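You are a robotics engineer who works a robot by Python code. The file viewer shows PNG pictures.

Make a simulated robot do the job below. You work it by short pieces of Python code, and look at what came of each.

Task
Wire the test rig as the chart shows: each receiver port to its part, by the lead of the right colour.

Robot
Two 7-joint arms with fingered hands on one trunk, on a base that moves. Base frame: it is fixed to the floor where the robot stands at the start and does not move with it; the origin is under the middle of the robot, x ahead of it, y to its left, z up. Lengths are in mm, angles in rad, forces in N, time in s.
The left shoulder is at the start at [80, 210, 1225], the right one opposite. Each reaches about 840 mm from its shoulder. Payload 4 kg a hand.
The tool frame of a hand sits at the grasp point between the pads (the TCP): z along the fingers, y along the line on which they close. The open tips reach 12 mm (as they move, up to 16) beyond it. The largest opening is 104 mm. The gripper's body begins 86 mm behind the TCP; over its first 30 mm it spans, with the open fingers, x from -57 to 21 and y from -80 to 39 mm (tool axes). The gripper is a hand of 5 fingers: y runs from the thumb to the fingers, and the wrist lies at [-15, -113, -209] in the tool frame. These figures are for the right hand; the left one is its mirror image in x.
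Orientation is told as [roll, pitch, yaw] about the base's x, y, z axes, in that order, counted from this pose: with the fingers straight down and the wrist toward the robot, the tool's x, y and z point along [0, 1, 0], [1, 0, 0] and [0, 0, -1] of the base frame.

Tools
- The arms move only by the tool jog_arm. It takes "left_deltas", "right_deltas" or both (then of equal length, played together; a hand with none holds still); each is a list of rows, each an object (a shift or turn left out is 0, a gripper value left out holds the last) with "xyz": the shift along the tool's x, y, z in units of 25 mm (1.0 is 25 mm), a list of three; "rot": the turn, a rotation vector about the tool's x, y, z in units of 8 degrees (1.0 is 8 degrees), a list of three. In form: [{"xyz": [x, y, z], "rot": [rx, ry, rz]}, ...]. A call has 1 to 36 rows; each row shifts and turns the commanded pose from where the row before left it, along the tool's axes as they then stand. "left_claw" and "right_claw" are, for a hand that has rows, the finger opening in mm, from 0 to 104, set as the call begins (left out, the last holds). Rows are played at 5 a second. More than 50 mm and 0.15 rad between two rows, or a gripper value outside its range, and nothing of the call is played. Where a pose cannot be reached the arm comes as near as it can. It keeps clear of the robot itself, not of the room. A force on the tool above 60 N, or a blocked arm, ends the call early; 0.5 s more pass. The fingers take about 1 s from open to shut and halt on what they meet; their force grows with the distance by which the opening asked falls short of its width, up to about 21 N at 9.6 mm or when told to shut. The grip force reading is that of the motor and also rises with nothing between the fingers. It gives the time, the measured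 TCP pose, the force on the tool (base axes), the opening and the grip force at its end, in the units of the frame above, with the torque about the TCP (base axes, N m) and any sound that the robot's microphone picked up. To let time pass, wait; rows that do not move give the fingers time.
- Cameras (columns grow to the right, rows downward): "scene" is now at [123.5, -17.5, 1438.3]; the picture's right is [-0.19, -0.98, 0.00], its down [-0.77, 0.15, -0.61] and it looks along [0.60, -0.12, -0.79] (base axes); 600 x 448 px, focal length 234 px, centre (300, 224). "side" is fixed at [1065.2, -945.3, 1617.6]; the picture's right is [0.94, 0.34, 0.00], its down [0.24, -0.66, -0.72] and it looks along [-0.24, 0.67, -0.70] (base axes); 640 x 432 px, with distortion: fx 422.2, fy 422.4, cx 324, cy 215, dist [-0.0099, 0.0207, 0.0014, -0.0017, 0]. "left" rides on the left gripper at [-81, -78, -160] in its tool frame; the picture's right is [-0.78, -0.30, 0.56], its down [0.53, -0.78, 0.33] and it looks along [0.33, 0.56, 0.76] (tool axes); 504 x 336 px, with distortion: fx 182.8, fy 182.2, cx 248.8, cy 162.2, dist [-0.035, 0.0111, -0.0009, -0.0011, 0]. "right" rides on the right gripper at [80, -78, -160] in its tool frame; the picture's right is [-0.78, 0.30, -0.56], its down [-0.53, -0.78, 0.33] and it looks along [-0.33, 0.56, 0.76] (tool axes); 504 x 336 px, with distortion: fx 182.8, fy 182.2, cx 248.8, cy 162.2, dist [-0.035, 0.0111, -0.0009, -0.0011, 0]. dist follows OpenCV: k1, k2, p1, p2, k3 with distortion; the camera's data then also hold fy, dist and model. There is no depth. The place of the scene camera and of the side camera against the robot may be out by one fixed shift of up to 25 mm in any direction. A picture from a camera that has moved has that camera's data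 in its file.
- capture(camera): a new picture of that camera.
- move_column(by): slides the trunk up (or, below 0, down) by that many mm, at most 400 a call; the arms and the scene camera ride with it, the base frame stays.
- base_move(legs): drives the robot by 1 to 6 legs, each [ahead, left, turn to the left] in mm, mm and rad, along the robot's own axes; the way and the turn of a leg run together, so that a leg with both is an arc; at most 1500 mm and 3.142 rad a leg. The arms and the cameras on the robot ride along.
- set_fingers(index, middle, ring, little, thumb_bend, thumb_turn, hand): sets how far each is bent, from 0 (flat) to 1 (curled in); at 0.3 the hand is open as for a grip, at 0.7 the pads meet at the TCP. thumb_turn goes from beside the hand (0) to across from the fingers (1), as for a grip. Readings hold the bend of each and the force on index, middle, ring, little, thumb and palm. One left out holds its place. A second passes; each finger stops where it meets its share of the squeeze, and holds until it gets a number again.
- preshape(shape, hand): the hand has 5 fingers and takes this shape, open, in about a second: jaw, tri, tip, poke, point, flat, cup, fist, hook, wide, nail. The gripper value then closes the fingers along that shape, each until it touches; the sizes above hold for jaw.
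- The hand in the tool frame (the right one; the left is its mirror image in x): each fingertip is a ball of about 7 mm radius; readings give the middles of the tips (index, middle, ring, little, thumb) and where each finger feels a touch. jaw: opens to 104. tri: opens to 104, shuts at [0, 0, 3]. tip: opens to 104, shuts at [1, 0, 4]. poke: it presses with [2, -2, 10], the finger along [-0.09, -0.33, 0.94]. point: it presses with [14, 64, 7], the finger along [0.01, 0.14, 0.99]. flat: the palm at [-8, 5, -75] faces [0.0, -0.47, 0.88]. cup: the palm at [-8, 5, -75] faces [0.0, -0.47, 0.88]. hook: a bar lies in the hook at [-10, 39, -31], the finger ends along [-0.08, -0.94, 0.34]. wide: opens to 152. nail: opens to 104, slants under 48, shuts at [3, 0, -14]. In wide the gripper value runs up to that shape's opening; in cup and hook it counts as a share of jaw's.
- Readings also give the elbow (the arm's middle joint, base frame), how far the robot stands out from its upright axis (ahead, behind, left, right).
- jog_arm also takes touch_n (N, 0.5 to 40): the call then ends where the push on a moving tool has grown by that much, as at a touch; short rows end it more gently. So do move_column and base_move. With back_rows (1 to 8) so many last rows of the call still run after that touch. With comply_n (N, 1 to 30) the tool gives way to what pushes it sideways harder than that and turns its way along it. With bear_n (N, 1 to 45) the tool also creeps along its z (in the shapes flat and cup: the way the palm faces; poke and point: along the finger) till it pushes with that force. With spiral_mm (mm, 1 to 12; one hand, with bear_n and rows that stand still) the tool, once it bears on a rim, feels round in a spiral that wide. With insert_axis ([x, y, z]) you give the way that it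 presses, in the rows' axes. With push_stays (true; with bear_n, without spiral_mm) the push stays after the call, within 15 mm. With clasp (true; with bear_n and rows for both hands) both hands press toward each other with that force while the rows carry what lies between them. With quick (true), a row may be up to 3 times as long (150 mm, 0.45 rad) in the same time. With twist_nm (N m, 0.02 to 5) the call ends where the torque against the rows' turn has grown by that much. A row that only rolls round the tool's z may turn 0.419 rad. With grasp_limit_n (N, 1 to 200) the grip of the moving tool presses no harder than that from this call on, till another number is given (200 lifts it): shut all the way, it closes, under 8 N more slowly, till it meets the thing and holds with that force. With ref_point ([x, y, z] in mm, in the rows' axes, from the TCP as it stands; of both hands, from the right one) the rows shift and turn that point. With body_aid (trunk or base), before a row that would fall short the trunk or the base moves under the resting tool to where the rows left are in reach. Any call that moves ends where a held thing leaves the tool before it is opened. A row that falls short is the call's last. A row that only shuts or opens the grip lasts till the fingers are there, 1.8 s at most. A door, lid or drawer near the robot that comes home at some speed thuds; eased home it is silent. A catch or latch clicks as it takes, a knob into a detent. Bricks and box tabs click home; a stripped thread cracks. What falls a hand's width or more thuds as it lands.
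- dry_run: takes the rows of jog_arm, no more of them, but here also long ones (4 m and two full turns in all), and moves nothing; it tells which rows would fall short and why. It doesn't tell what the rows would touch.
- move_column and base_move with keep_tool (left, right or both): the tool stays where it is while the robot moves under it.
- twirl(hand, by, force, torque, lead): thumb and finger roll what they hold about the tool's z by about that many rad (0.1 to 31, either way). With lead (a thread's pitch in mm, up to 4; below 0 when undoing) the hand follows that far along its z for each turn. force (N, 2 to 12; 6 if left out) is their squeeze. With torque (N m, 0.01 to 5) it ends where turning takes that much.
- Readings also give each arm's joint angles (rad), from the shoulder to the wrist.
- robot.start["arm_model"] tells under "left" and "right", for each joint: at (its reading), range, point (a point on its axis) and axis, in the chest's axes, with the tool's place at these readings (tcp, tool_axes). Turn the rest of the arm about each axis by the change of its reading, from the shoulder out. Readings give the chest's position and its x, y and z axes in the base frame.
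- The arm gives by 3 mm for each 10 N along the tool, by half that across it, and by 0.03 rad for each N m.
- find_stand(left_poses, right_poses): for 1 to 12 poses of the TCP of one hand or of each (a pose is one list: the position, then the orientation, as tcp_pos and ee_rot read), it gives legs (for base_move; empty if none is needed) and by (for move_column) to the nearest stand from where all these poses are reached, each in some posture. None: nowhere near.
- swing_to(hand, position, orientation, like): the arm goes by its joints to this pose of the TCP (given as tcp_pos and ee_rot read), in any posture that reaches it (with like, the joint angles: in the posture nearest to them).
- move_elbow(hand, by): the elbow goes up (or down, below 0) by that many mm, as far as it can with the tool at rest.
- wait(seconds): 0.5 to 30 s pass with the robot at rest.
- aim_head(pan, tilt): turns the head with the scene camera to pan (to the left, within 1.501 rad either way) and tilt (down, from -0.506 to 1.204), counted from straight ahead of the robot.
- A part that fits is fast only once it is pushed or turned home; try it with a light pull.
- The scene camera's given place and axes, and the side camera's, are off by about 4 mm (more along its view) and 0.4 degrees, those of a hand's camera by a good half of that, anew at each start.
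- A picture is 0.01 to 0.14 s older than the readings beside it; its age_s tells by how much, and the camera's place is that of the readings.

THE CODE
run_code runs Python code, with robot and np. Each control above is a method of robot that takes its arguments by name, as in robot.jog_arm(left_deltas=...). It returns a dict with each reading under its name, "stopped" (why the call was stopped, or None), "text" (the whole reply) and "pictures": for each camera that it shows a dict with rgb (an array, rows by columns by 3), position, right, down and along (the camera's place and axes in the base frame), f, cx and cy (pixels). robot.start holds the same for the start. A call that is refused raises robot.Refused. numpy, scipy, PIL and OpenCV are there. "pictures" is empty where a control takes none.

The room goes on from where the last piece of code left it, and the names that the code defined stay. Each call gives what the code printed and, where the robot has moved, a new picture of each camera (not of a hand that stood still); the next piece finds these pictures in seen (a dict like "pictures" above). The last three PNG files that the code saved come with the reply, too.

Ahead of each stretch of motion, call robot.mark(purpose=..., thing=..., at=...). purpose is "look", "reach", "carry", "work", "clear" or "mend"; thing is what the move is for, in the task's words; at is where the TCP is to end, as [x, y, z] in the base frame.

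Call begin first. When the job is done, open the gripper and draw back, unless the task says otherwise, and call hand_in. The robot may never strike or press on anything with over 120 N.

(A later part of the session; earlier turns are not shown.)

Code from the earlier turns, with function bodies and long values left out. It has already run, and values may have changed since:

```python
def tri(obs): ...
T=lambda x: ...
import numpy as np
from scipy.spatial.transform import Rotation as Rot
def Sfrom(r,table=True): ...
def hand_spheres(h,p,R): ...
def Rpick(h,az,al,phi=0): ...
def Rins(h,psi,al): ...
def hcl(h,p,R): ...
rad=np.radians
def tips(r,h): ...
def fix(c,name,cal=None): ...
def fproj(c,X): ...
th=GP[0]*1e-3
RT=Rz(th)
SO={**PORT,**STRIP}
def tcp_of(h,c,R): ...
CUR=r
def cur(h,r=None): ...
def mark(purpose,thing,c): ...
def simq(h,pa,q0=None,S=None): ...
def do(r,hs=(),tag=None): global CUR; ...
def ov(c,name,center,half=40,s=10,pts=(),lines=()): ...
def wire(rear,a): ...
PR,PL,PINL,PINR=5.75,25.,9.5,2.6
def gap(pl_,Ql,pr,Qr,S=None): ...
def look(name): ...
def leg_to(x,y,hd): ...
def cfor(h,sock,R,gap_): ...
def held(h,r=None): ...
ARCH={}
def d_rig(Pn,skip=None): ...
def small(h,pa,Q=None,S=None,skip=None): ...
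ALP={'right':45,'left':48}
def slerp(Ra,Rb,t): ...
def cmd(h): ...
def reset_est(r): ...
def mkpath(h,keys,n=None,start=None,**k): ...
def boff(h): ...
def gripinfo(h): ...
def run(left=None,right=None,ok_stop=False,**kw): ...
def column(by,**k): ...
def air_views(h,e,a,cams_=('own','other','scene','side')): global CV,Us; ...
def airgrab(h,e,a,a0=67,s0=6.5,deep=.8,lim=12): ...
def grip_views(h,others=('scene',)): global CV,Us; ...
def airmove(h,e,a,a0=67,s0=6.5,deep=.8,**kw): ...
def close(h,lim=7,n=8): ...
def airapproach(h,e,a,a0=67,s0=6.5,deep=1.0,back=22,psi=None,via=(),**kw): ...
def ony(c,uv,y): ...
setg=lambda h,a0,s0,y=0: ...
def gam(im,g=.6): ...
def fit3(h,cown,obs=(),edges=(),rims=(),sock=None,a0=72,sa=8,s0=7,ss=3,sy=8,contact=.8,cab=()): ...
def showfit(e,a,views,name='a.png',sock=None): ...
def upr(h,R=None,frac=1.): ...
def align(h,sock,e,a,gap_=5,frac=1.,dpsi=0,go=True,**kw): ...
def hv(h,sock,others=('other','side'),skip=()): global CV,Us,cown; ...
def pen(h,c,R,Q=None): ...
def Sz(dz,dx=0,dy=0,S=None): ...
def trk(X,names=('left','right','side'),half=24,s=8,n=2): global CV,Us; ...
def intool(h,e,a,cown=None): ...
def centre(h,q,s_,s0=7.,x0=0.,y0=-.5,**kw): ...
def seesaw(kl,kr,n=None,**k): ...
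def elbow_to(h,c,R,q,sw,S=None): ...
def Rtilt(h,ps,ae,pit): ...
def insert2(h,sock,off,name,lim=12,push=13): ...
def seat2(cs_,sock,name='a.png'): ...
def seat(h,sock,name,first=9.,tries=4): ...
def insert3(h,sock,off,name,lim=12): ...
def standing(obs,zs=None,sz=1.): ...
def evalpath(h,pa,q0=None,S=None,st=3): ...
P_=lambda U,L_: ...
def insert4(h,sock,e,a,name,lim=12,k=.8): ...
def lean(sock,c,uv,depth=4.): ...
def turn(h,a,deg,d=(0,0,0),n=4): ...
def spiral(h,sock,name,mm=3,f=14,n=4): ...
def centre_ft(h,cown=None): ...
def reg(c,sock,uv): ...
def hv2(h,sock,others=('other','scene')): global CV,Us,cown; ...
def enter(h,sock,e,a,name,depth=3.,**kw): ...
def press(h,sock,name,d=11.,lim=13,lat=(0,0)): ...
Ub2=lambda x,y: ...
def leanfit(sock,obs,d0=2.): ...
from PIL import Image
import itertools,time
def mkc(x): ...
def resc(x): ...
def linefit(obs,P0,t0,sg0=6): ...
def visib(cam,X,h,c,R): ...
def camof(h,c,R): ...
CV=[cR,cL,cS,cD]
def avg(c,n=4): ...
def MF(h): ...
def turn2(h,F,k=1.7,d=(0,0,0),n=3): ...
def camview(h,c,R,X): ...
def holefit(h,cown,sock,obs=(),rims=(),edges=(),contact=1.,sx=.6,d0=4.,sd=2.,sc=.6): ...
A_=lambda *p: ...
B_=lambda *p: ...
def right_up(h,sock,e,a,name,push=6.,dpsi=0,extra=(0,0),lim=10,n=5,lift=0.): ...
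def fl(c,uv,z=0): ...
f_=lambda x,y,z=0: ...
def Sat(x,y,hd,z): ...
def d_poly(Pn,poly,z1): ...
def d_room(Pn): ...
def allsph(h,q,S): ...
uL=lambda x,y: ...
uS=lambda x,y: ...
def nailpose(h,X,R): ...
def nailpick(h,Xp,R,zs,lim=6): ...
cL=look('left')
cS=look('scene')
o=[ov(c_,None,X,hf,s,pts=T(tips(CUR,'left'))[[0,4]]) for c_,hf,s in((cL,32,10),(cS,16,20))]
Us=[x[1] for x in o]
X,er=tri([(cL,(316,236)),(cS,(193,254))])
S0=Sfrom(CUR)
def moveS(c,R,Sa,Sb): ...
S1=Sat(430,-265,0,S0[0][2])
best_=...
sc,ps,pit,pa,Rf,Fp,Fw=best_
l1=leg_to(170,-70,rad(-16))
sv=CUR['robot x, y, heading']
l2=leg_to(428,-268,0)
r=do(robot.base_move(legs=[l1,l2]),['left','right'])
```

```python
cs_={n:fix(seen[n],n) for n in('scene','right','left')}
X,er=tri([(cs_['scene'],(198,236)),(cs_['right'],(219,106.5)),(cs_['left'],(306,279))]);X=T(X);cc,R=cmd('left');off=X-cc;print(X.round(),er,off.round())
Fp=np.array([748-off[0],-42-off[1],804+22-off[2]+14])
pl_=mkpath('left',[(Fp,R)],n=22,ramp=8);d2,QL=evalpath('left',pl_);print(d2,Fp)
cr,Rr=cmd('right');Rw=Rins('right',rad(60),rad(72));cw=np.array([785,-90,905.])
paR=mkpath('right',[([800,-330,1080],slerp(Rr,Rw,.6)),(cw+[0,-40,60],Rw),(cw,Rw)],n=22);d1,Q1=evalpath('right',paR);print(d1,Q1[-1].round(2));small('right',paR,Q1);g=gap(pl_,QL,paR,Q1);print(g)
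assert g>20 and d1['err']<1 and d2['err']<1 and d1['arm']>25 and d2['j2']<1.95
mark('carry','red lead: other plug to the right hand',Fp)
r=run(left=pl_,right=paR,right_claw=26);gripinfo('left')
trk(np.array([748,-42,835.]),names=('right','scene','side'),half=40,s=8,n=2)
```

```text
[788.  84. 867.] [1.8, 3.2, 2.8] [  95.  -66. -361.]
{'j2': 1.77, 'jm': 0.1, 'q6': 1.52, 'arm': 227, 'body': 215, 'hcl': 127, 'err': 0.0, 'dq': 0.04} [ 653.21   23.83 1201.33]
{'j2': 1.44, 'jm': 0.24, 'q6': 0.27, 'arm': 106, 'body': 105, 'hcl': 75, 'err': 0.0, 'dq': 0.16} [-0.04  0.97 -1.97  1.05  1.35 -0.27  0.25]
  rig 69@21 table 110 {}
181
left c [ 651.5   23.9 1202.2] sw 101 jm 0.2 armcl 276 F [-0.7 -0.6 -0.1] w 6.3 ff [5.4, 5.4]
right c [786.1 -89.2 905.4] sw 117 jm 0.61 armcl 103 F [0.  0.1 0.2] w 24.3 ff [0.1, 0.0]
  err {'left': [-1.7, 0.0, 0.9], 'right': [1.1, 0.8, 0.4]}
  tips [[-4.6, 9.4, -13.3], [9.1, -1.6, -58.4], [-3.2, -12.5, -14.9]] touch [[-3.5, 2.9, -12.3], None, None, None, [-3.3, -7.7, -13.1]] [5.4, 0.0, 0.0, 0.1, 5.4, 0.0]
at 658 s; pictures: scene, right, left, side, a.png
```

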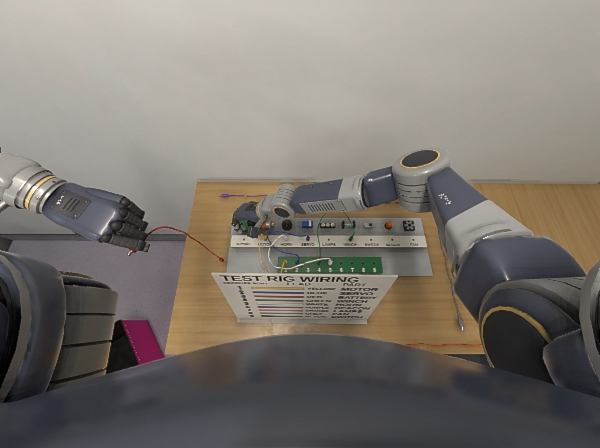

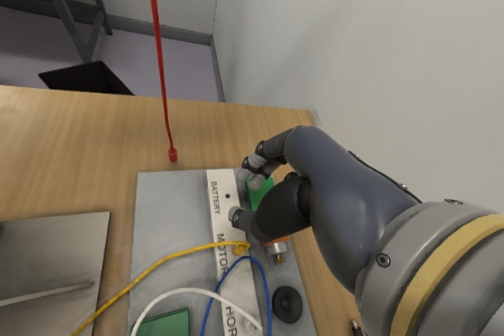

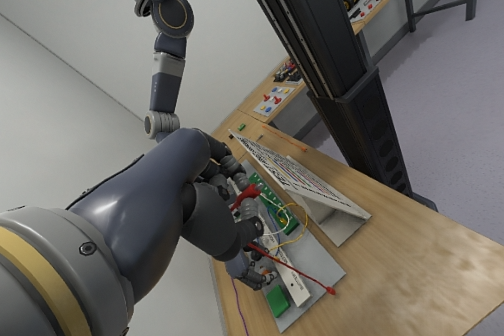

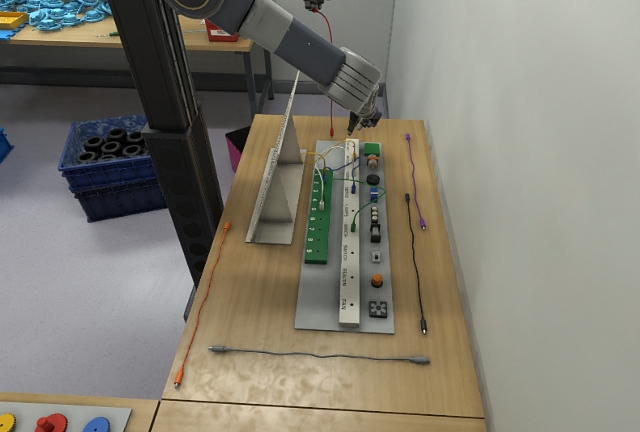

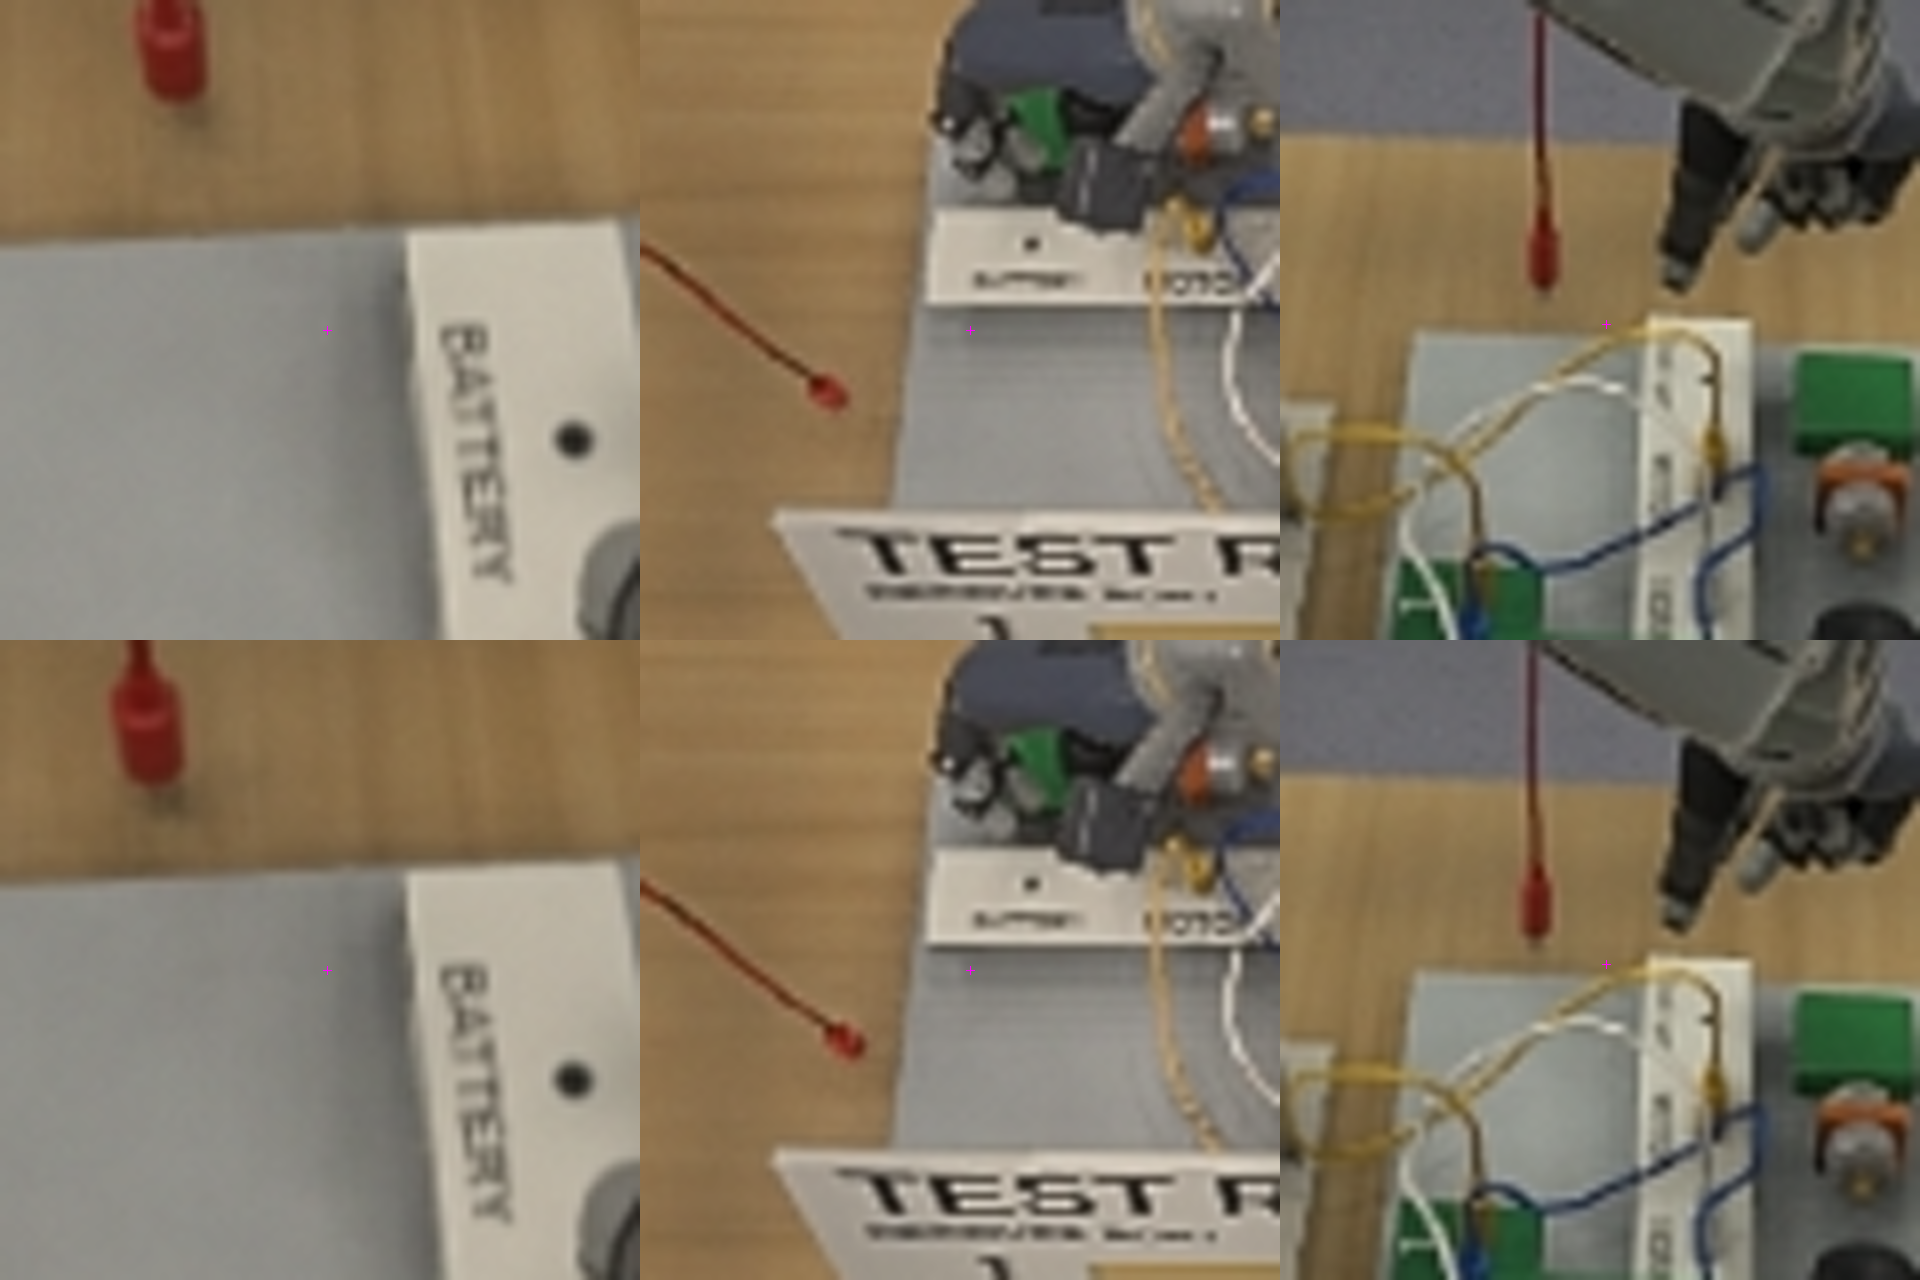

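```python
from scipy import ndimage as ndi
def blob(c,X,col,half=30,er=1):
    u,v=fproj(c,RT@np.array(X,float));x0,y0=int(max(0,u-half)),int(max(0,v-half));im=c['rgb'][y0:int(v+half),x0:int(u+half)].astype(float);r_,g_,b_=im[...,0],im[...,1],im[...,2]
    sc={'red':(r_-2.2*g_)/(r_+20),'orange':(r_-1.75*g_)/(r_+20),'purple':(np.minimum(r_,b_)-1.35*g_)/(b_+20)}[col]
    m=ndi.uniform_filter((sc>.02).astype(float),3+2*er);j=np.unravel_index(np.argmax(ndi.gaussian_filter(m,1)),m.shape);w=m*(m>.75*m[j]);lab,_=ndi.label(w>0);w=w*(lab==lab[j]);yy,xx=ndi.center_of_mass(w);return np.array([x0+xx,y0+yy])
pts_=[];t0=time.time()
for k in range(7):
    c1_,c2_=look('right'),look('side');X,er=tri([(c1_,blob(c1_,[725,0,835],'red',60,2)),(c2_,blob(c2_,[725,0,835],'red',25,1))]);pts_.append(T(X));print(round(time.time()-t0,2),T(X).round(1),er)
print(np.mean(pts_,0))
```

```text
2.88 [714.9   2.2 829.9] [0.3, 0.3]
3.92 [714.8   2.8 829.5] [0.4, 0.4]
4.59 [714.8   2.4 829.8] [0.4, 0.4]
5.32 [714.8   2.4 829.8] [0.4, 0.4]
5.95 [714.8   2.4 829.8] [0.4, 0.4]
6.54 [714.8   2.4 829.8] [0.4, 0.4]
7.12 [714.8   2.4 829.8] [0.4, 0.4]
[714.82   2.45 829.75]
at 659 s; pictures: none, as the robot has not moved
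```

```python
cc,R=cmd('left')
pl_=mkpath('left',[(cc+[12,-20,4],R),(cc+[26,-44,2],R)],n=9,ramp=3);pl_+=[(cc+[26,-44,z],R) for z in(0,-1.5,-3,-4.5,-5.5,-5.5,-5.5)]
r=run(left=pl_);gripinfo('left')
trk(np.array([740,-42,825.]),names=('right','scene','side'),half=32,s=10,n=2)
```

```text
left c [ 677.3  -20.8 1196.6] sw 101 jm 0.33 armcl 253 F [ 0.4 -0.4 -0.8] w 5.5 ff [6.1, 5.8]
  err {'left': [-1.0, -0.6, 0.3]}
  tips [[-4.6, 9.4, -13.3], [9.1, -1.6, -58.4], [-1.7, -14.2, -15.0]] touch [[-3.1, 4.6, -10.6], None, None, None, [-3.1, -7.7, -12.5]] [6.1, 0.0, 0.1, 0.1, 5.8, 0.0]
at 663 s; pictures: scene, left, side, a.png
```

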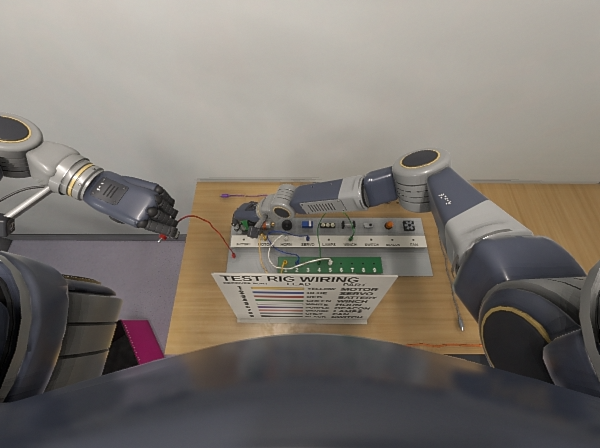

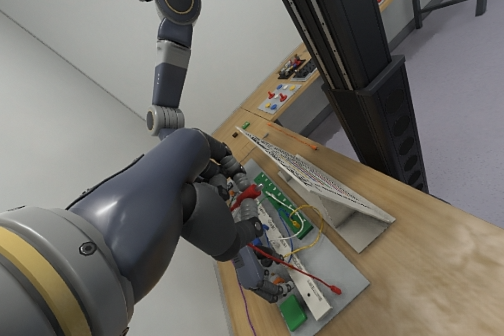

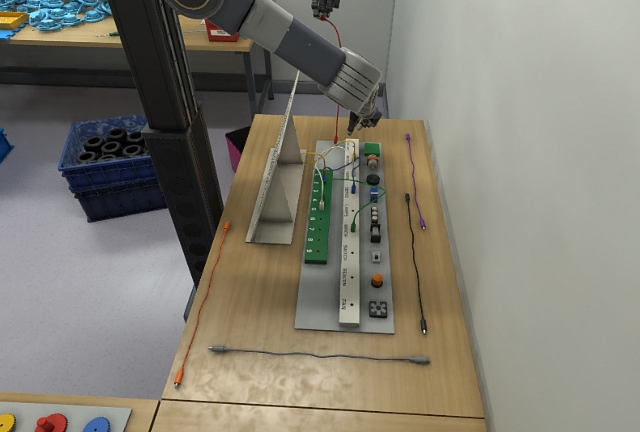

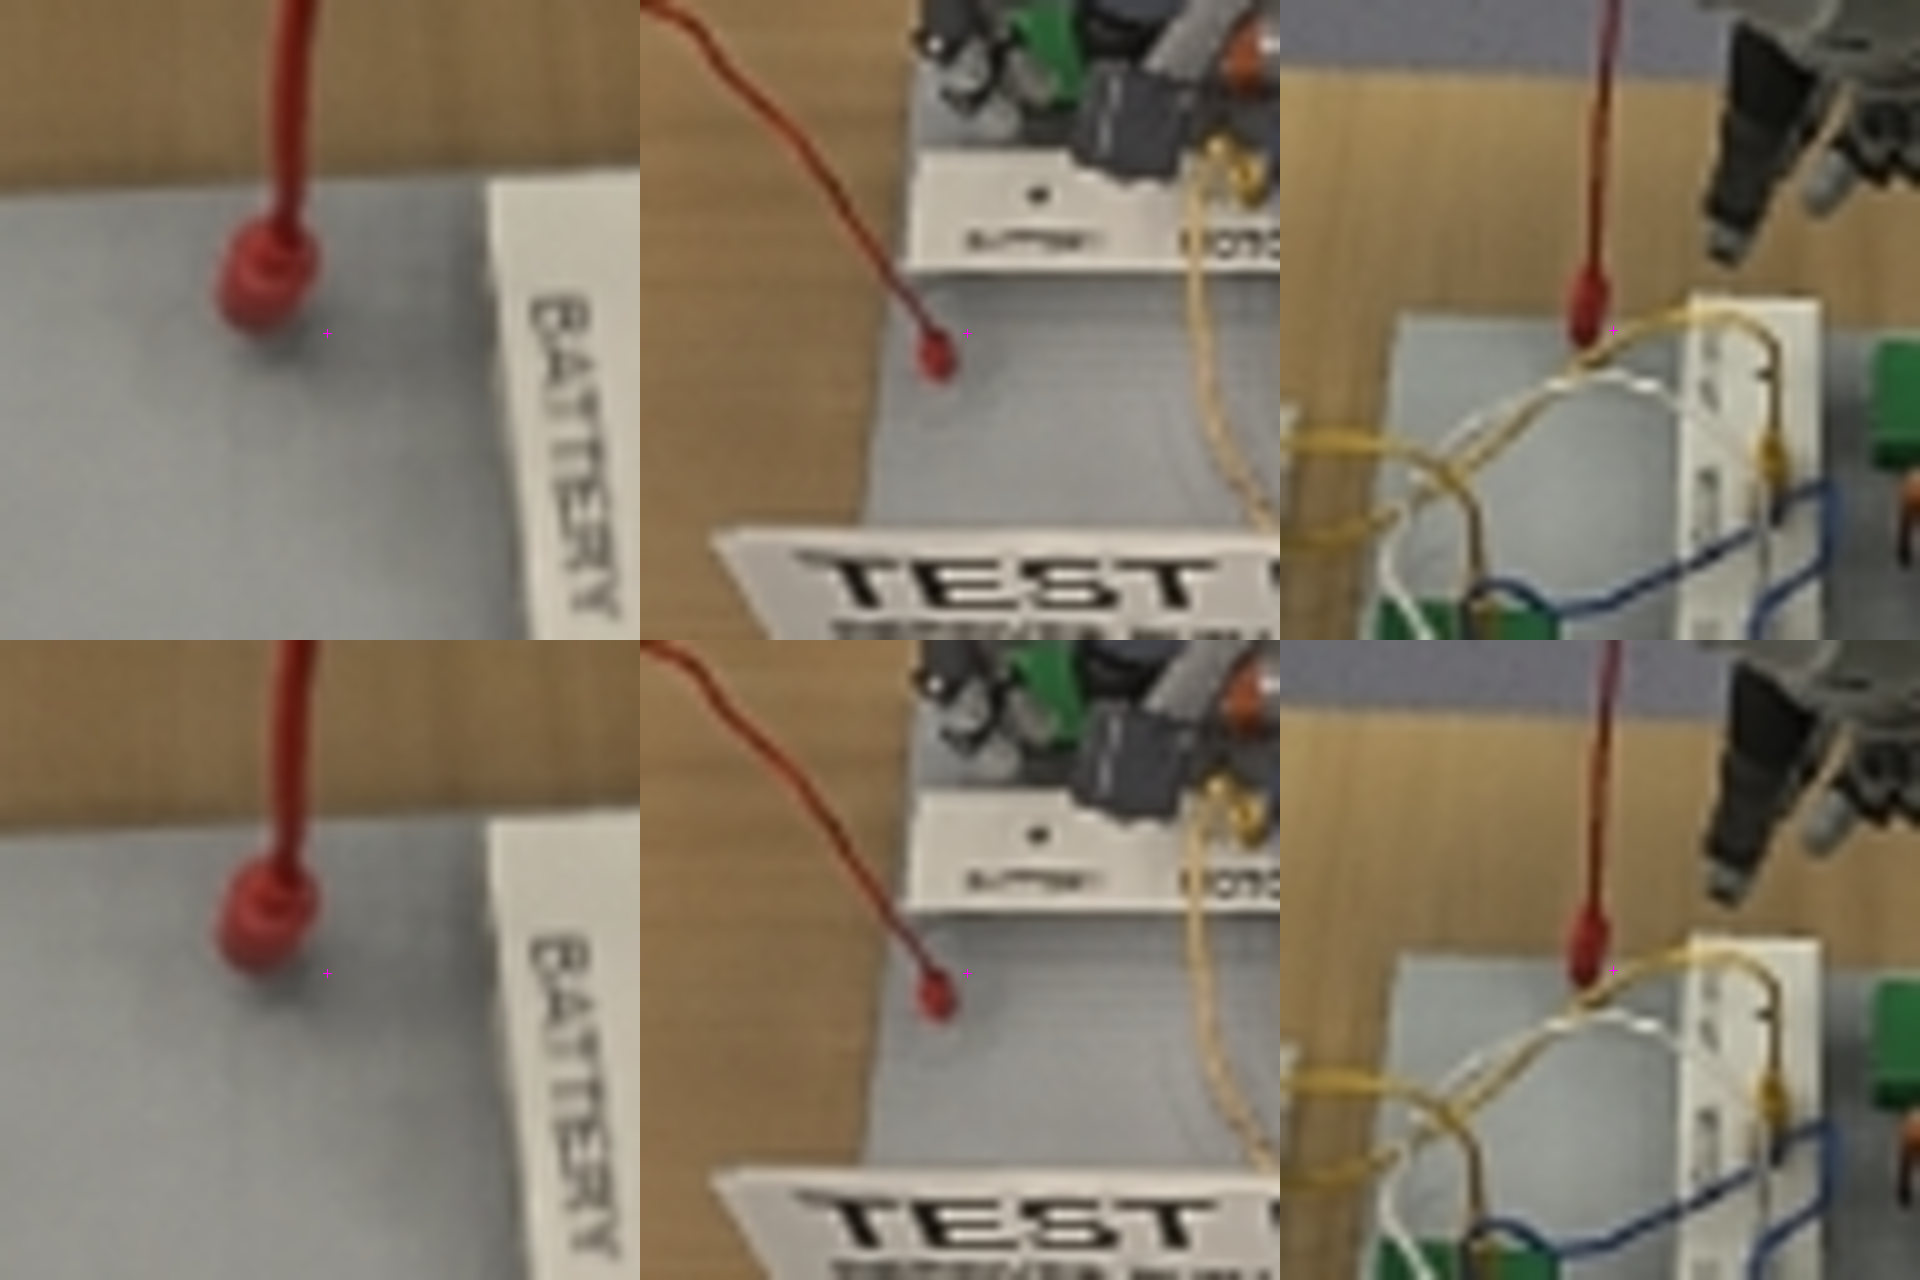

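```python
cR,cS,cD=CV
e,a=standing([(cR,Us[0](276,255),Us[0](256,297),.4),(cS,Us[1](295,350),Us[1](300,368),.6),(cD,Us[2](312,283),Us[2](303,333),.6)],zs=804)
mark('reach','red lead: free plug',e+a*7)
r=airapproach('right',e,a,a0=75,s0=7,deep=0,back=20,psi=58);gripinfo('left')
cR=look('right');cL=look('left');cS=look('scene');cD=look('side');CV=[cR,cL,cS,cD]
o=[ov(c_,None,e+a*10,hf,s,lines=wire(e,a)[:2],pts=T(tips(CUR,'right'))[[0,1,4]]) for c_,hf,s in((cR,40,10),(cL,20,20),(cS,20,20),(cD,20,20))];Us=[x[1] for x in o]
Image.fromarray(np.vstack([np.hstack([o[0][0],o[1][0]]),np.hstack([o[2][0],gam(o[3][0])])])).save('a.png');gripinfo('right')
```

```text
rear [733.  -35.  837.9] a [-0.1   0.18 -0.98] res [-0.4 -0.  -0.2 -0.1  0.1 -1.2  0.  -0.2  0.3  0.2  0.3  0.8 -0.2  0.4  0.1]
right n 11 armcl 20 handcl 26 jm 0.58 err 0.0 sw [116, 101, 92, 96] qend [-0.35  0.59 -1.37  0.64  1.91 -0.23 -0.75]
  rig 15@6 table 38 {'white': '22@6'}
  gap 140
right c [731.5 -35.  830.3] sw 97 jm 0.63 armcl 20 F [-0.7  0.1  0.6] w 25.5 ff [0.1, 0.1]
  err {'right': [-0.6, -0.8, -0.8]}
  tips [[-4.6, 9.4, -13.3], [9.1, -1.6, -58.4], [-2.3, -13.9, -14.1]] touch [[-3.0, 3.7, -11.4], None, None, None, [-3.1, -8.1, -12.3]] [5.7, 0.0, 0.0, 0.0, 5.6, 0.0]
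  tips [[8.4, 20.5, 3.6], [-9.1, 21.2, 3.9], [0.2, -21.0, 3.6]] touch None [0.1, 0.0, 0.2, 0.1, 0.1, 0.0]
at 666 s; pictures: scene, right, side, a.png
```

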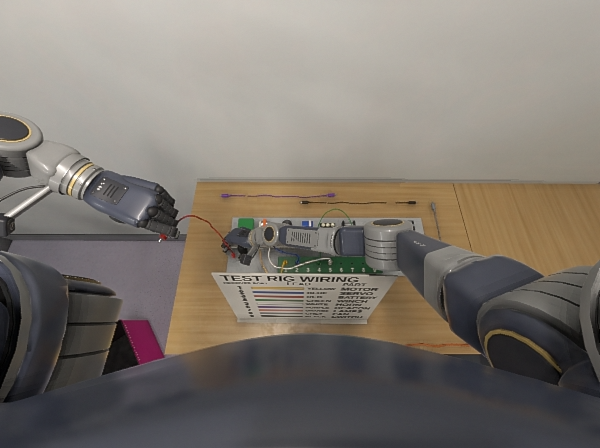

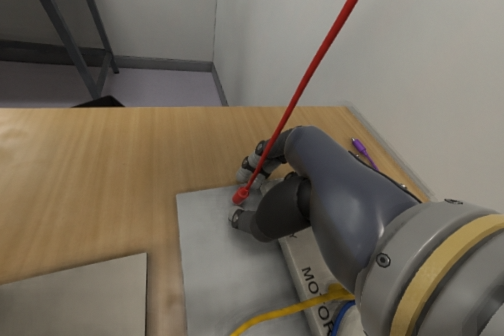

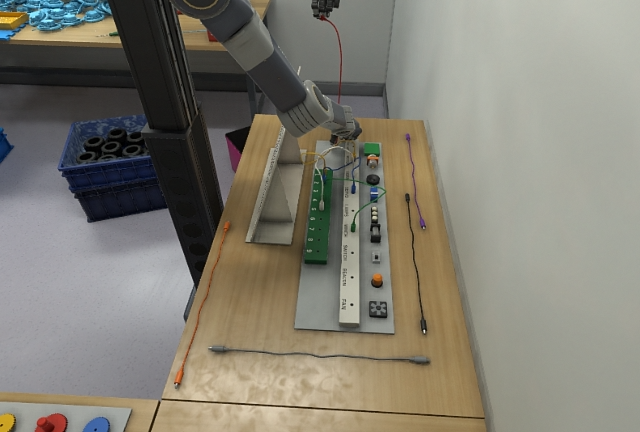

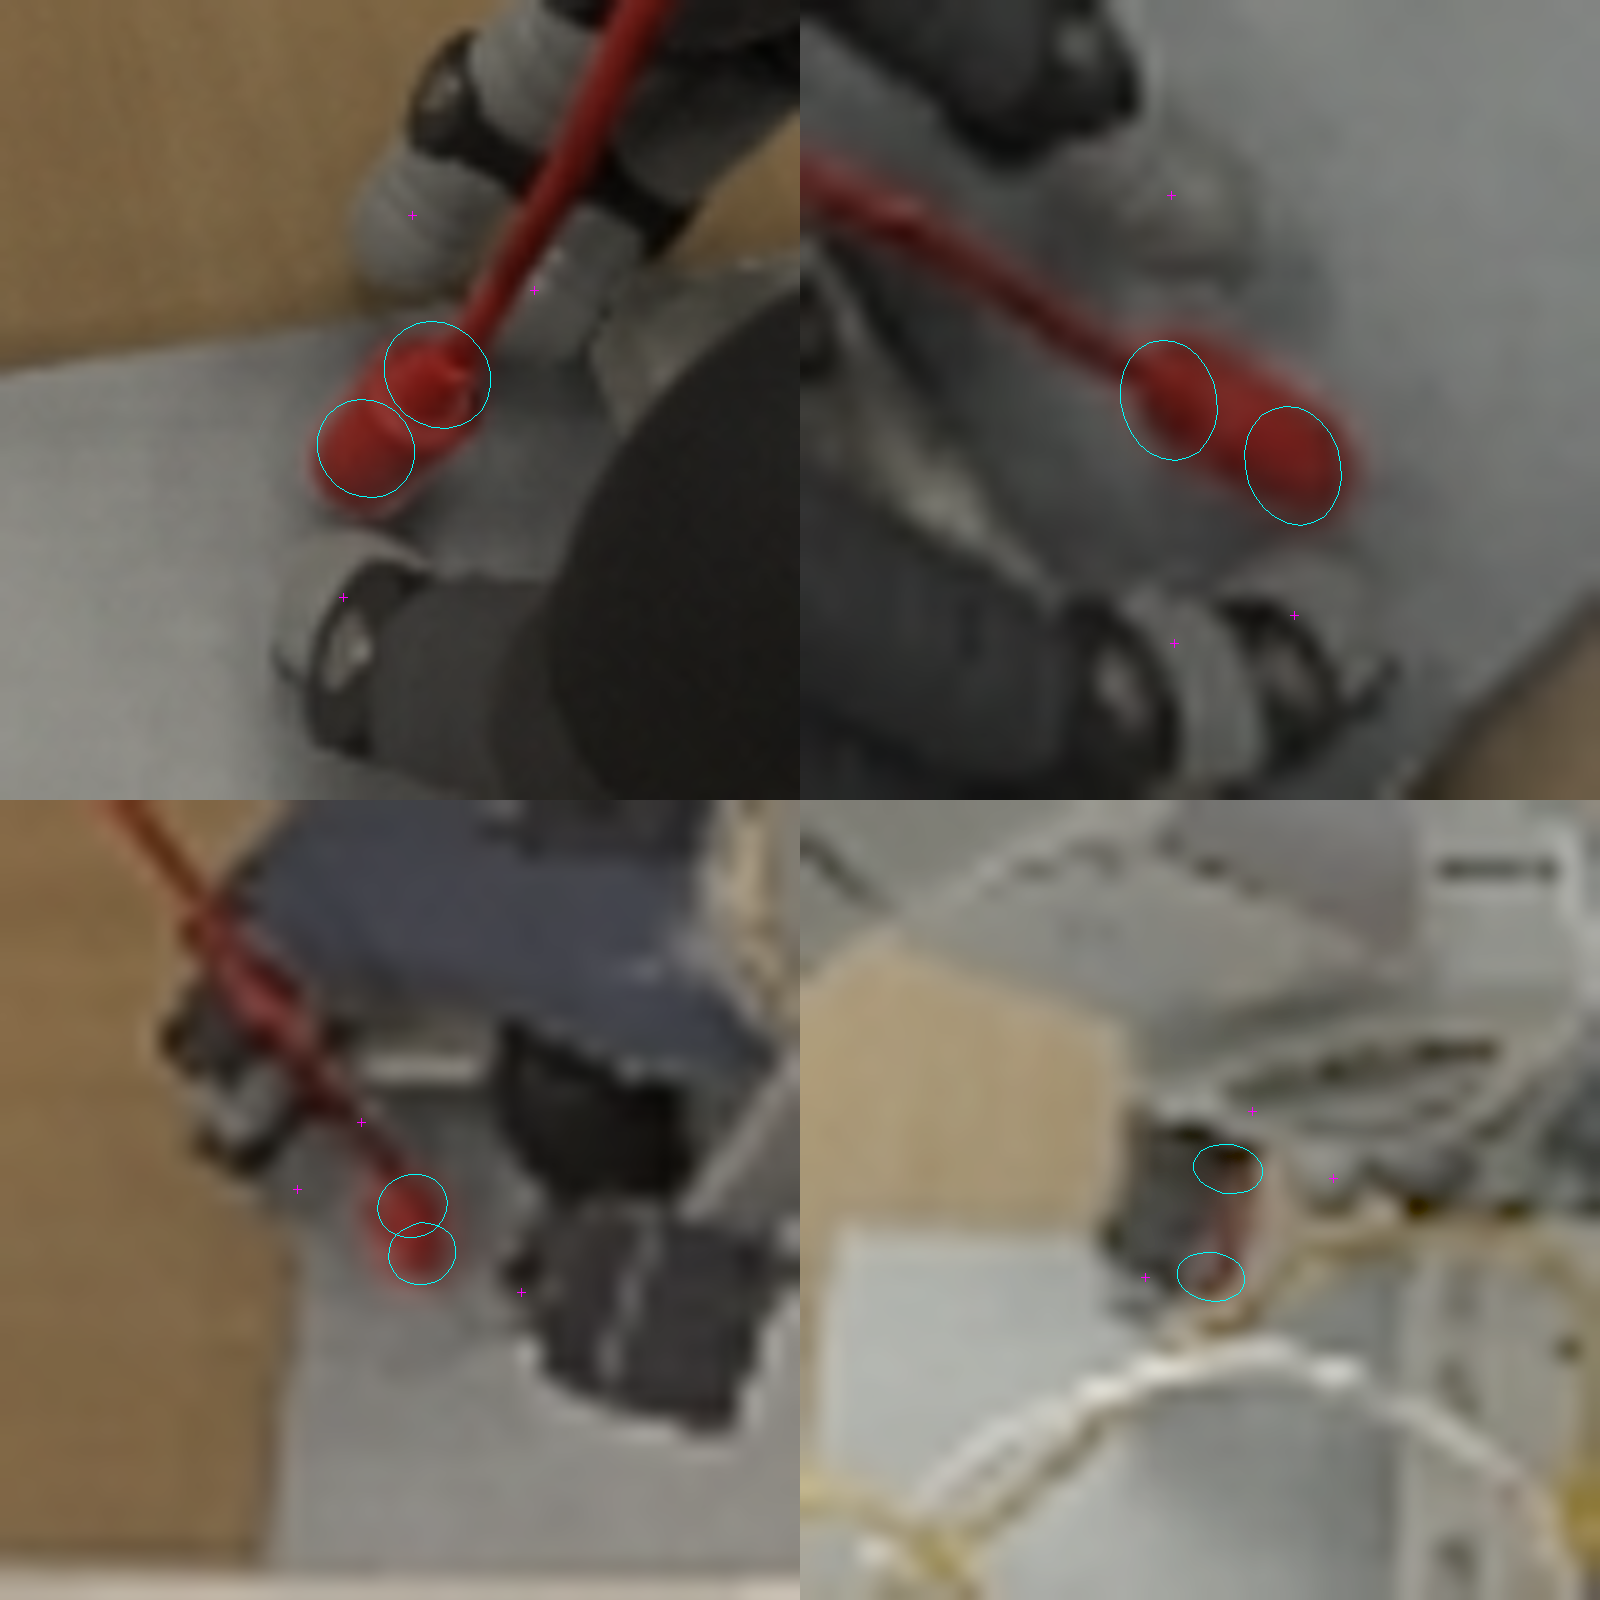

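```python
e,a=standing([(cR,Us[0](428,398),Us[0](362,466),.35),(cL,Us[1](385,395),Us[1](500,463),.7),(cS,Us[2](410,418),Us[2](420,455),.7)],zs=804)
q,s_=intool('right',e,a)
if max(abs(q[0]),abs(q[1]+.3),abs(s_-7.5)/2)>1.: r=centre('right',q,s_,s0=7.5,x0=0.,y0=-.3)
r=close('right',7,n=8);gripinfo('left')
cR=look('right');cL=look('left');cS=look('scene');CV=[cR,cL,cS]
e1,a1=held('right')
o=[ov(c_,None,e1+a1*10,hf,s,pts=T(tips(CUR,'right'))[[0,1,4]]) for c_,hf,s in((cR,20,16),(cL,16,20),(cS,16,20))];Us=[x[1] for x in o]
Image.fromarray(np.hstack([gam(x[0],.7) for x in o])).save('a.png')
```

```text
rear [731.9 -36.6 836.3] a [-0.07  0.19 -0.98] res [-0.1 -0.5 -0.1 -0.5 -1.  -1.  -0.5 -0.7  0.9 -0.3  0.8  0.2 -0.1  0.4 -1.5]
  axis at fingertip level: xy [ 0.3 -0.4] s 6.3 alpha 74 ay 1
right c [731.4 -33.6 830.2] sw 97 jm 0.63 armcl 21 F [ 0.2  0.5 -0.4] w 3.4 ff [5.6, 6.5]
  tips [[8.6, 9.3, 4.8], [-8.9, 6.7, 2.9], [-0.5, -9.8, 3.0]] touch [[5.6, 6.6, 3.6], [-5.3, 4.6, 7.0], None, None, [1.0, -4.0, 3.4]] [5.6, 2.1, 0.1, 0.0, 6.5, 0.0]
  tips [[-4.6, 9.4, -13.3], [9.1, -1.6, -58.4], [-2.3, -13.9, -14.1]] touch [[-3.0, 3.5, -11.1], None, None, None, [-2.9, -8.1, -13.7]] [5.7, 0.0, 0.1, 0.1, 5.7, 0.0]
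at 668 s; pictures: scene, right, side, a.png
```

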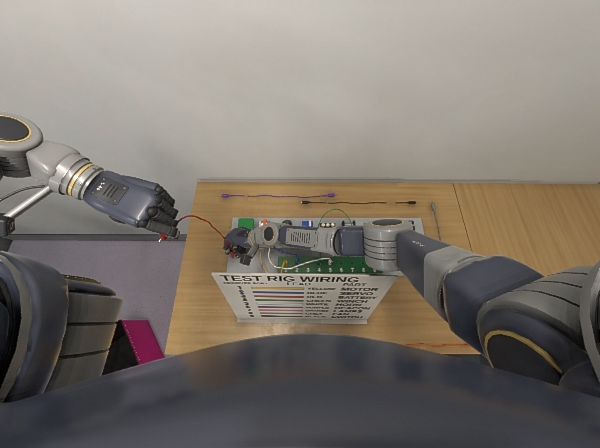

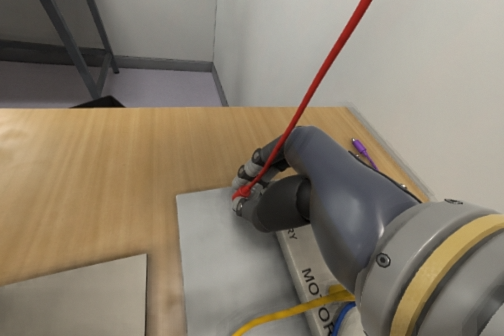

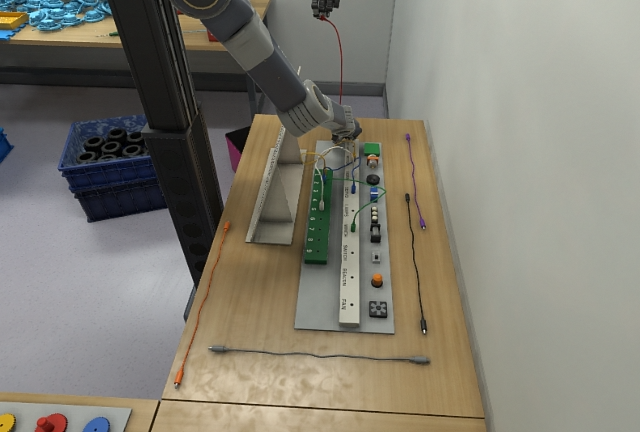

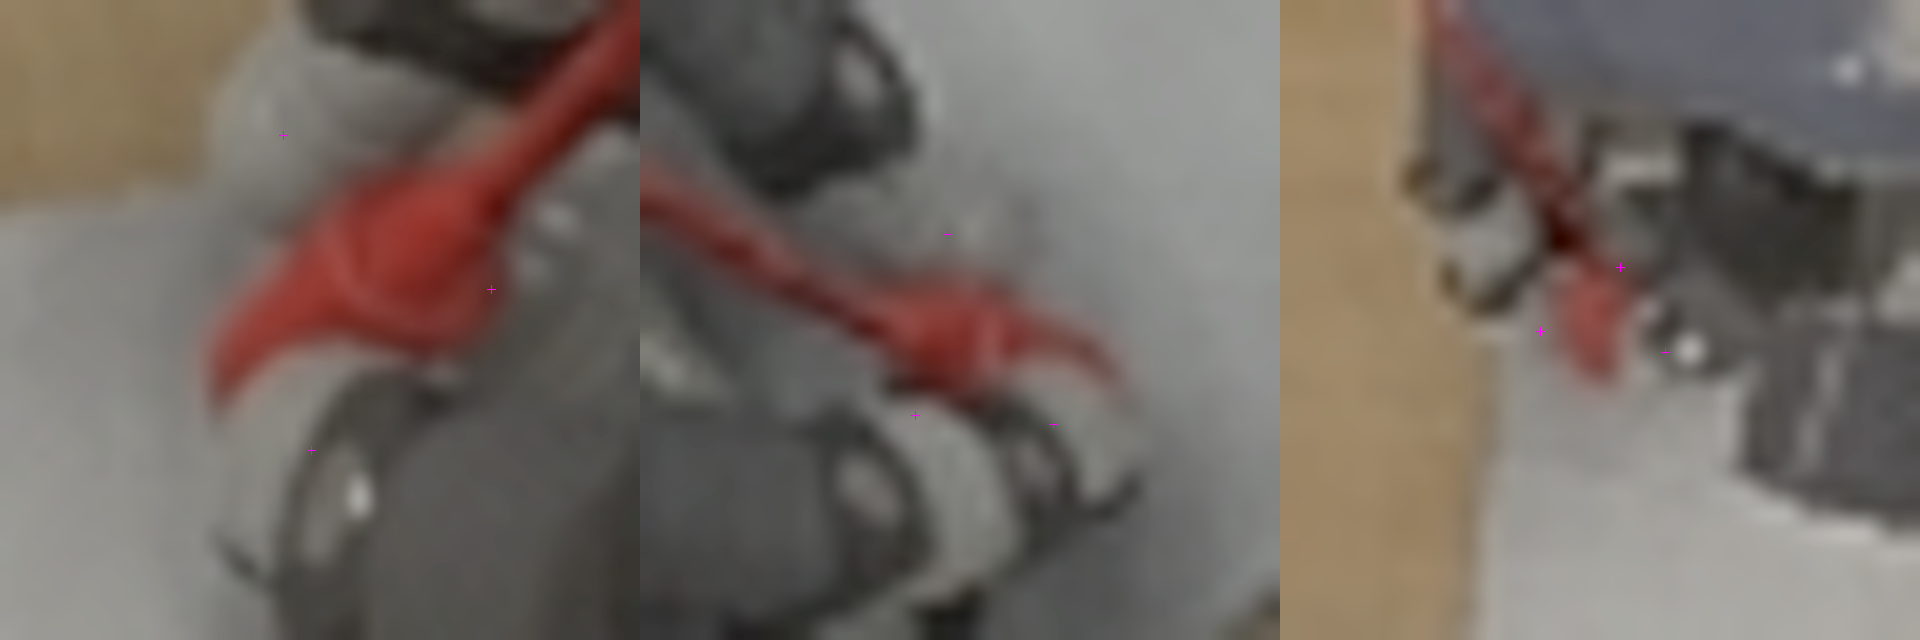

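```python
e,a=fit3('right',cR,obs=[(cR,Us[0](415,268),0,.3),(cL,Us[1](305,340),0,.8),(cL,Us[1](425,392),PL,1.),(cS,Us[2](315,305),0,.8)],rims=[(cR,Us[0](203,385),PL,.35),(cR,Us[0](222,328),PL,.35)],cab=[(cR,Us[0](545,135),1.5)],a0=76,s0=7.6,ss=1.,contact=1.2)
print((e+a*34.5).round(1))
R3=upr('right',Rins('right',rad(90),rad(ALP['right'])));c3=cfor('right',3,R3,28);c3s=cfor('right',3,R3,-5)
cc,R=cmd('right')
paR=mkpath('right',[(cc+[8,-4,50],R),(cc+[25,-70,105],slerp(R,R3,.45)),(c3+[18,25,62],slerp(R,R3,.95)),(c3,R3)],v=22,w=.1);d1,Q1=evalpath('right',paR);print(d1,len(paR),Q1[-1].round(2));small('right',paR,Q1);print(pen('right',c3s,R3))
qs=simq('right',[(c3s,R3)],Q1[-1]);cl0,RL0=cmd('left');out=[]
OCC=np.vstack([ARCH[k] for k in('blue','white','green')]+[SO[k]+np.array([[0,0,z] for z in(3,9,15,21)]) for k in(1,2,4,'HORN','SERVO','MOTOR')]);OR_=np.r_[np.full(len(OCC)-24,2.),np.full(24,6.)]
def occ(cam,X):
    v=cam-X;L_=np.linalg.norm(v);v=v/L_;t=np.clip((OCC-X)@v,0,L_);return (np.linalg.norm(X+t[:,None]*v-OCC,axis=1)-OR_).min()
for azd,al_,ph in itertools.product([-80,-65,-50,-35],[48,38],[0,-25]):
  R_l=Rpick('left',rad(azd),rad(al_),rad(ph))
  for x,y,z in itertools.product([850,880,910],[-280,-240,-200,-160],[890,915]):
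    c_l=np.array([x,y,z],float);cam,uv=camview('left',c_l,R_l,SO[3]);v=cam-SO[3];dist=np.linalg.norm(v);el=np.degrees(np.arcsin(v[2]/dist))
    if not(0.15<uv[0]<1.2 and abs(uv[1])<.78) or el>28 or el<10: continue
    vs=min(visib(cam,SO[3]+[0,0,zz],'right',c3s,R3) for zz in(0,3));oc=min(occ(cam,SO[3]+[0,0,zz]) for zz in(0,5))
    if vs<1 or oc<3: continue
    Pn,rs=hand_spheres('left',tcp_of('left',c_l,R_l),R_l)
    if hcl('left',tcp_of('left',c_l,R_l),R_l)<30 or (d_rig(Pn)-rs).min()<25 or pen('left',c_l,R_l): continue
    out.append((dist/np.sqrt(1+uv[0]**2+uv[1]**2),azd,al_,ph,c_l,R_l,el,np.degrees(np.arctan2(v[1],v[0])),uv,vs,oc))
out.sort(key=lambda t:t[0]);print(len(out));k=0
for t in out[:40]:
    pl_=mkpath('left',[(t[4],t[5])]);d2,QL=evalpath('left',pl_);g=gap(pl_[-1:],QL[-1:],[(c3s,R3)],qs)
    if d2['err']<1 and g>30 and d2['jm']>.1: print(int(t[0]),t[1:4],t[4],'el %d az %d'%t[6:8],np.round(t[8],2),round(t[9]),round(t[10]),{k:d2[k] for k in('j2','jm','q6','arm')},len(pl_),g)
```

```text
right alpha 77.8 ay -2.0 s 7.1 rear(tool) [ 0.5  1.7 -3.7] a [-0.15  0.17 -0.97] tip-hole  sd [0.6 0.8 0.8] 
  res [-0.6 -0.7 -1.3 -0.4 -0.4 -0.1  1.  -0.4 -0.3 -0.  -0.2  2.4 -0.5  0.4 -0.5  0.2 -0.2]
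[729.3 -28.4 803.2]
{'j2': 1.04, 'jm': 0.32, 'q6': 0.06, 'arm': 24, 'body': 41, 'hcl': 11, 'err': 0.0, 'dq': 0.35} 20 [ 0.74  0.89 -2.25  1.38  1.78 -0.54 -1.08]
  rig 25@0 table 44 {'green': '11@19', 'blue': '5@19', 'white': '-2@19'}
{'green': (0, [709, -329, 865]), 'blue': (-5, [709, -253, 882]), 'white': (-3, [704, -326, 899])}
96
154 (-35, 48, -25) [ 880. -280.  890.] el 21 az 65 [ 0.65 -0.78] 7 10 {'j2': 1.72, 'jm': 0.35, 'q6': 0.95, 'arm': 65} 17 39
154 (-35, 48, -25) [ 880. -280.  915.] el 27 az 65 [ 0.81 -0.75] 6 8 {'j2': 1.72, 'jm': 0.35, 'q6': 0.94, 'arm': 74} 16 49
175 (-35, 38, -25) [ 880. -280.  890.] el 26 az 62 [ 0.68 -0.63] 6 4 {'j2': 1.72, 'jm': 0.35, 'q6': 0.98, 'arm': 81} 17 50
192 (-35, 48, -25) [ 880. -240.  890.] el 18 az 69 [ 0.53 -0.68] 8 7 {'j2': 1.71, 'jm': 0.35, 'q6': 1.02, 'arm': 80} 16 57
192 (-35, 48, -25) [ 880. -240.  915.] el 23 az 69 [ 0.66 -0.66] 7 7 {'j2': 1.71, 'jm': 0.35, 'q6': 1.01, 'arm': 91} 15 62
200 (-35, 48, -25) [ 850. -240.  890.] el 18 az 76 [ 0.49 -0.51] 8 3 {'j2': 1.71, 'jm': 0.35, 'q6': 0.99, 'arm': 73} 15 32
201 (-35, 48, 0) [ 880. -240.  890.] el 27 az 70 [ 0.19 -0.77] 6 7 {'j2': 1.72, 'jm': 0.35, 'q6': 0.66, 'arm': 80} 16 38
208 (-35, 38, -25) [ 910. -240.  890.] el 21 az 60 [ 0.6  -0.71] 7 4 {'j2': 1.72, 'jm': 0.22, 'q6': 1.07, 'arm': 76} 16 90
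214 (-35, 38, -25) [ 880. -240.  890.] el 22 az 66 [ 0.55 -0.56] 7 9 {'j2': 1.72, 'jm': 0.35, 'q6': 1.05, 'arm': 95} 16 63
217 (-35, 38, -25) [ 880. -240.  915.] el 27 az 66 [ 0.65 -0.52] 6 9 {'j2': 1.71, 'jm': 0.36, 'q6': 1.04, 'arm': 108} 15 67
220 (-35, 38, -25) [ 850. -240.  890.] el 23 az 73 [ 0.49 -0.42] 7 5 {'j2': 1.71, 'jm': 0.35, 'q6': 1.02, 'arm': 94} 15 36
221 (-35, 48, -25) [ 910. -200.  890.] el 15 az 66 [ 0.49 -0.77] 8 9 {'j2': 1.71, 'jm': 0.21, 'q6': 1.1, 'arm': 82} 16 104
221 (-35, 48, -25) [ 910. -200.  915.] el 19 az 66 [ 0.6  -0.75] 8 9 {'j2': 1.71, 'jm': 0.35, 'q6': 1.09, 'arm': 105} 15 106
224 (-50, 38, -25) [ 880. -280.  915.] el 27 az 53 [ 0.62 -0.48] 5 6 {'j2': 1.72, 'jm': 0.21, 'q6': 1.15, 'arm': 53} 16 58
230 (-35, 48, -25) [ 880. -200.  890.] el 15 az 72 [ 0.45 -0.62] 9 5 {'j2': 1.71, 'jm': 0.35, 'q6': 1.08, 'arm': 96} 15 81
230 (-35, 48, -25) [ 880. -200.  915.] el 20 az 72 [ 0.56 -0.6 ] 8 6 {'j2': 1.71, 'jm': 0.35, 'q6': 1.07, 'arm': 109} 15 83
239 (-50, 48, -25) [ 880. -240.  915.] el 20 az 61 [ 0.53 -0.51] 7 6 {'j2': 1.71, 'jm': 0.27, 'q6': 1.18, 'arm': 77} 15 66
240 (-50, 48, -25) [ 850. -240.  890.] el 16 az 67 [ 0.4 -0.4] 8 9 {'j2': 1.71, 'jm': 0.29, 'q6': 1.16, 'arm': 80} 15 38
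240 (-50, 48, -25) [ 850. -240.  915.] el 21 az 67 [ 0.5  -0.38] 7 9 {'j2': 1.71, 'jm': 0.35, 'q6': 1.15, 'arm': 103} 15 42
247 (-35, 38, -25) [ 910. -200.  890.] el 19 az 64 [ 0.5  -0.64] 7 10 {'j2': 1.72, 'jm': 0.16, 'q6': 1.13, 'arm': 75} 16 108
250 (-35, 38, -25) [ 910. -200.  915.] el 23 az 64 [ 0.59 -0.61] 6 9 {'j2': 1.71, 'jm': 0.36, 'q6': 1.13, 'arm': 77} 15 110
253 (-35, 38, -25) [ 880. -200.  890.] el 20 az 69 [ 0.45 -0.52] 8 7 {'j2': 1.71, 'jm': 0.35, 'q6': 1.11, 'arm': 106} 15 83
256 (-35, 38, -25) [ 880. -200.  915.] el 24 az 69 [ 0.54 -0.48] 7 7 {'j2': 1.72, 'jm': 0.35, 'q6': 1.1, 'arm': 108} 15 87
259 (-50, 38, -25) [ 850. -240.  890.] el 21 az 63 [ 0.39 -0.33] 7 10 {'j2': 1.71, 'jm': 0.28, 'q6': 1.18, 'arm': 82} 15 40
at 668 s; pictures: none, as the robot has not moved
```

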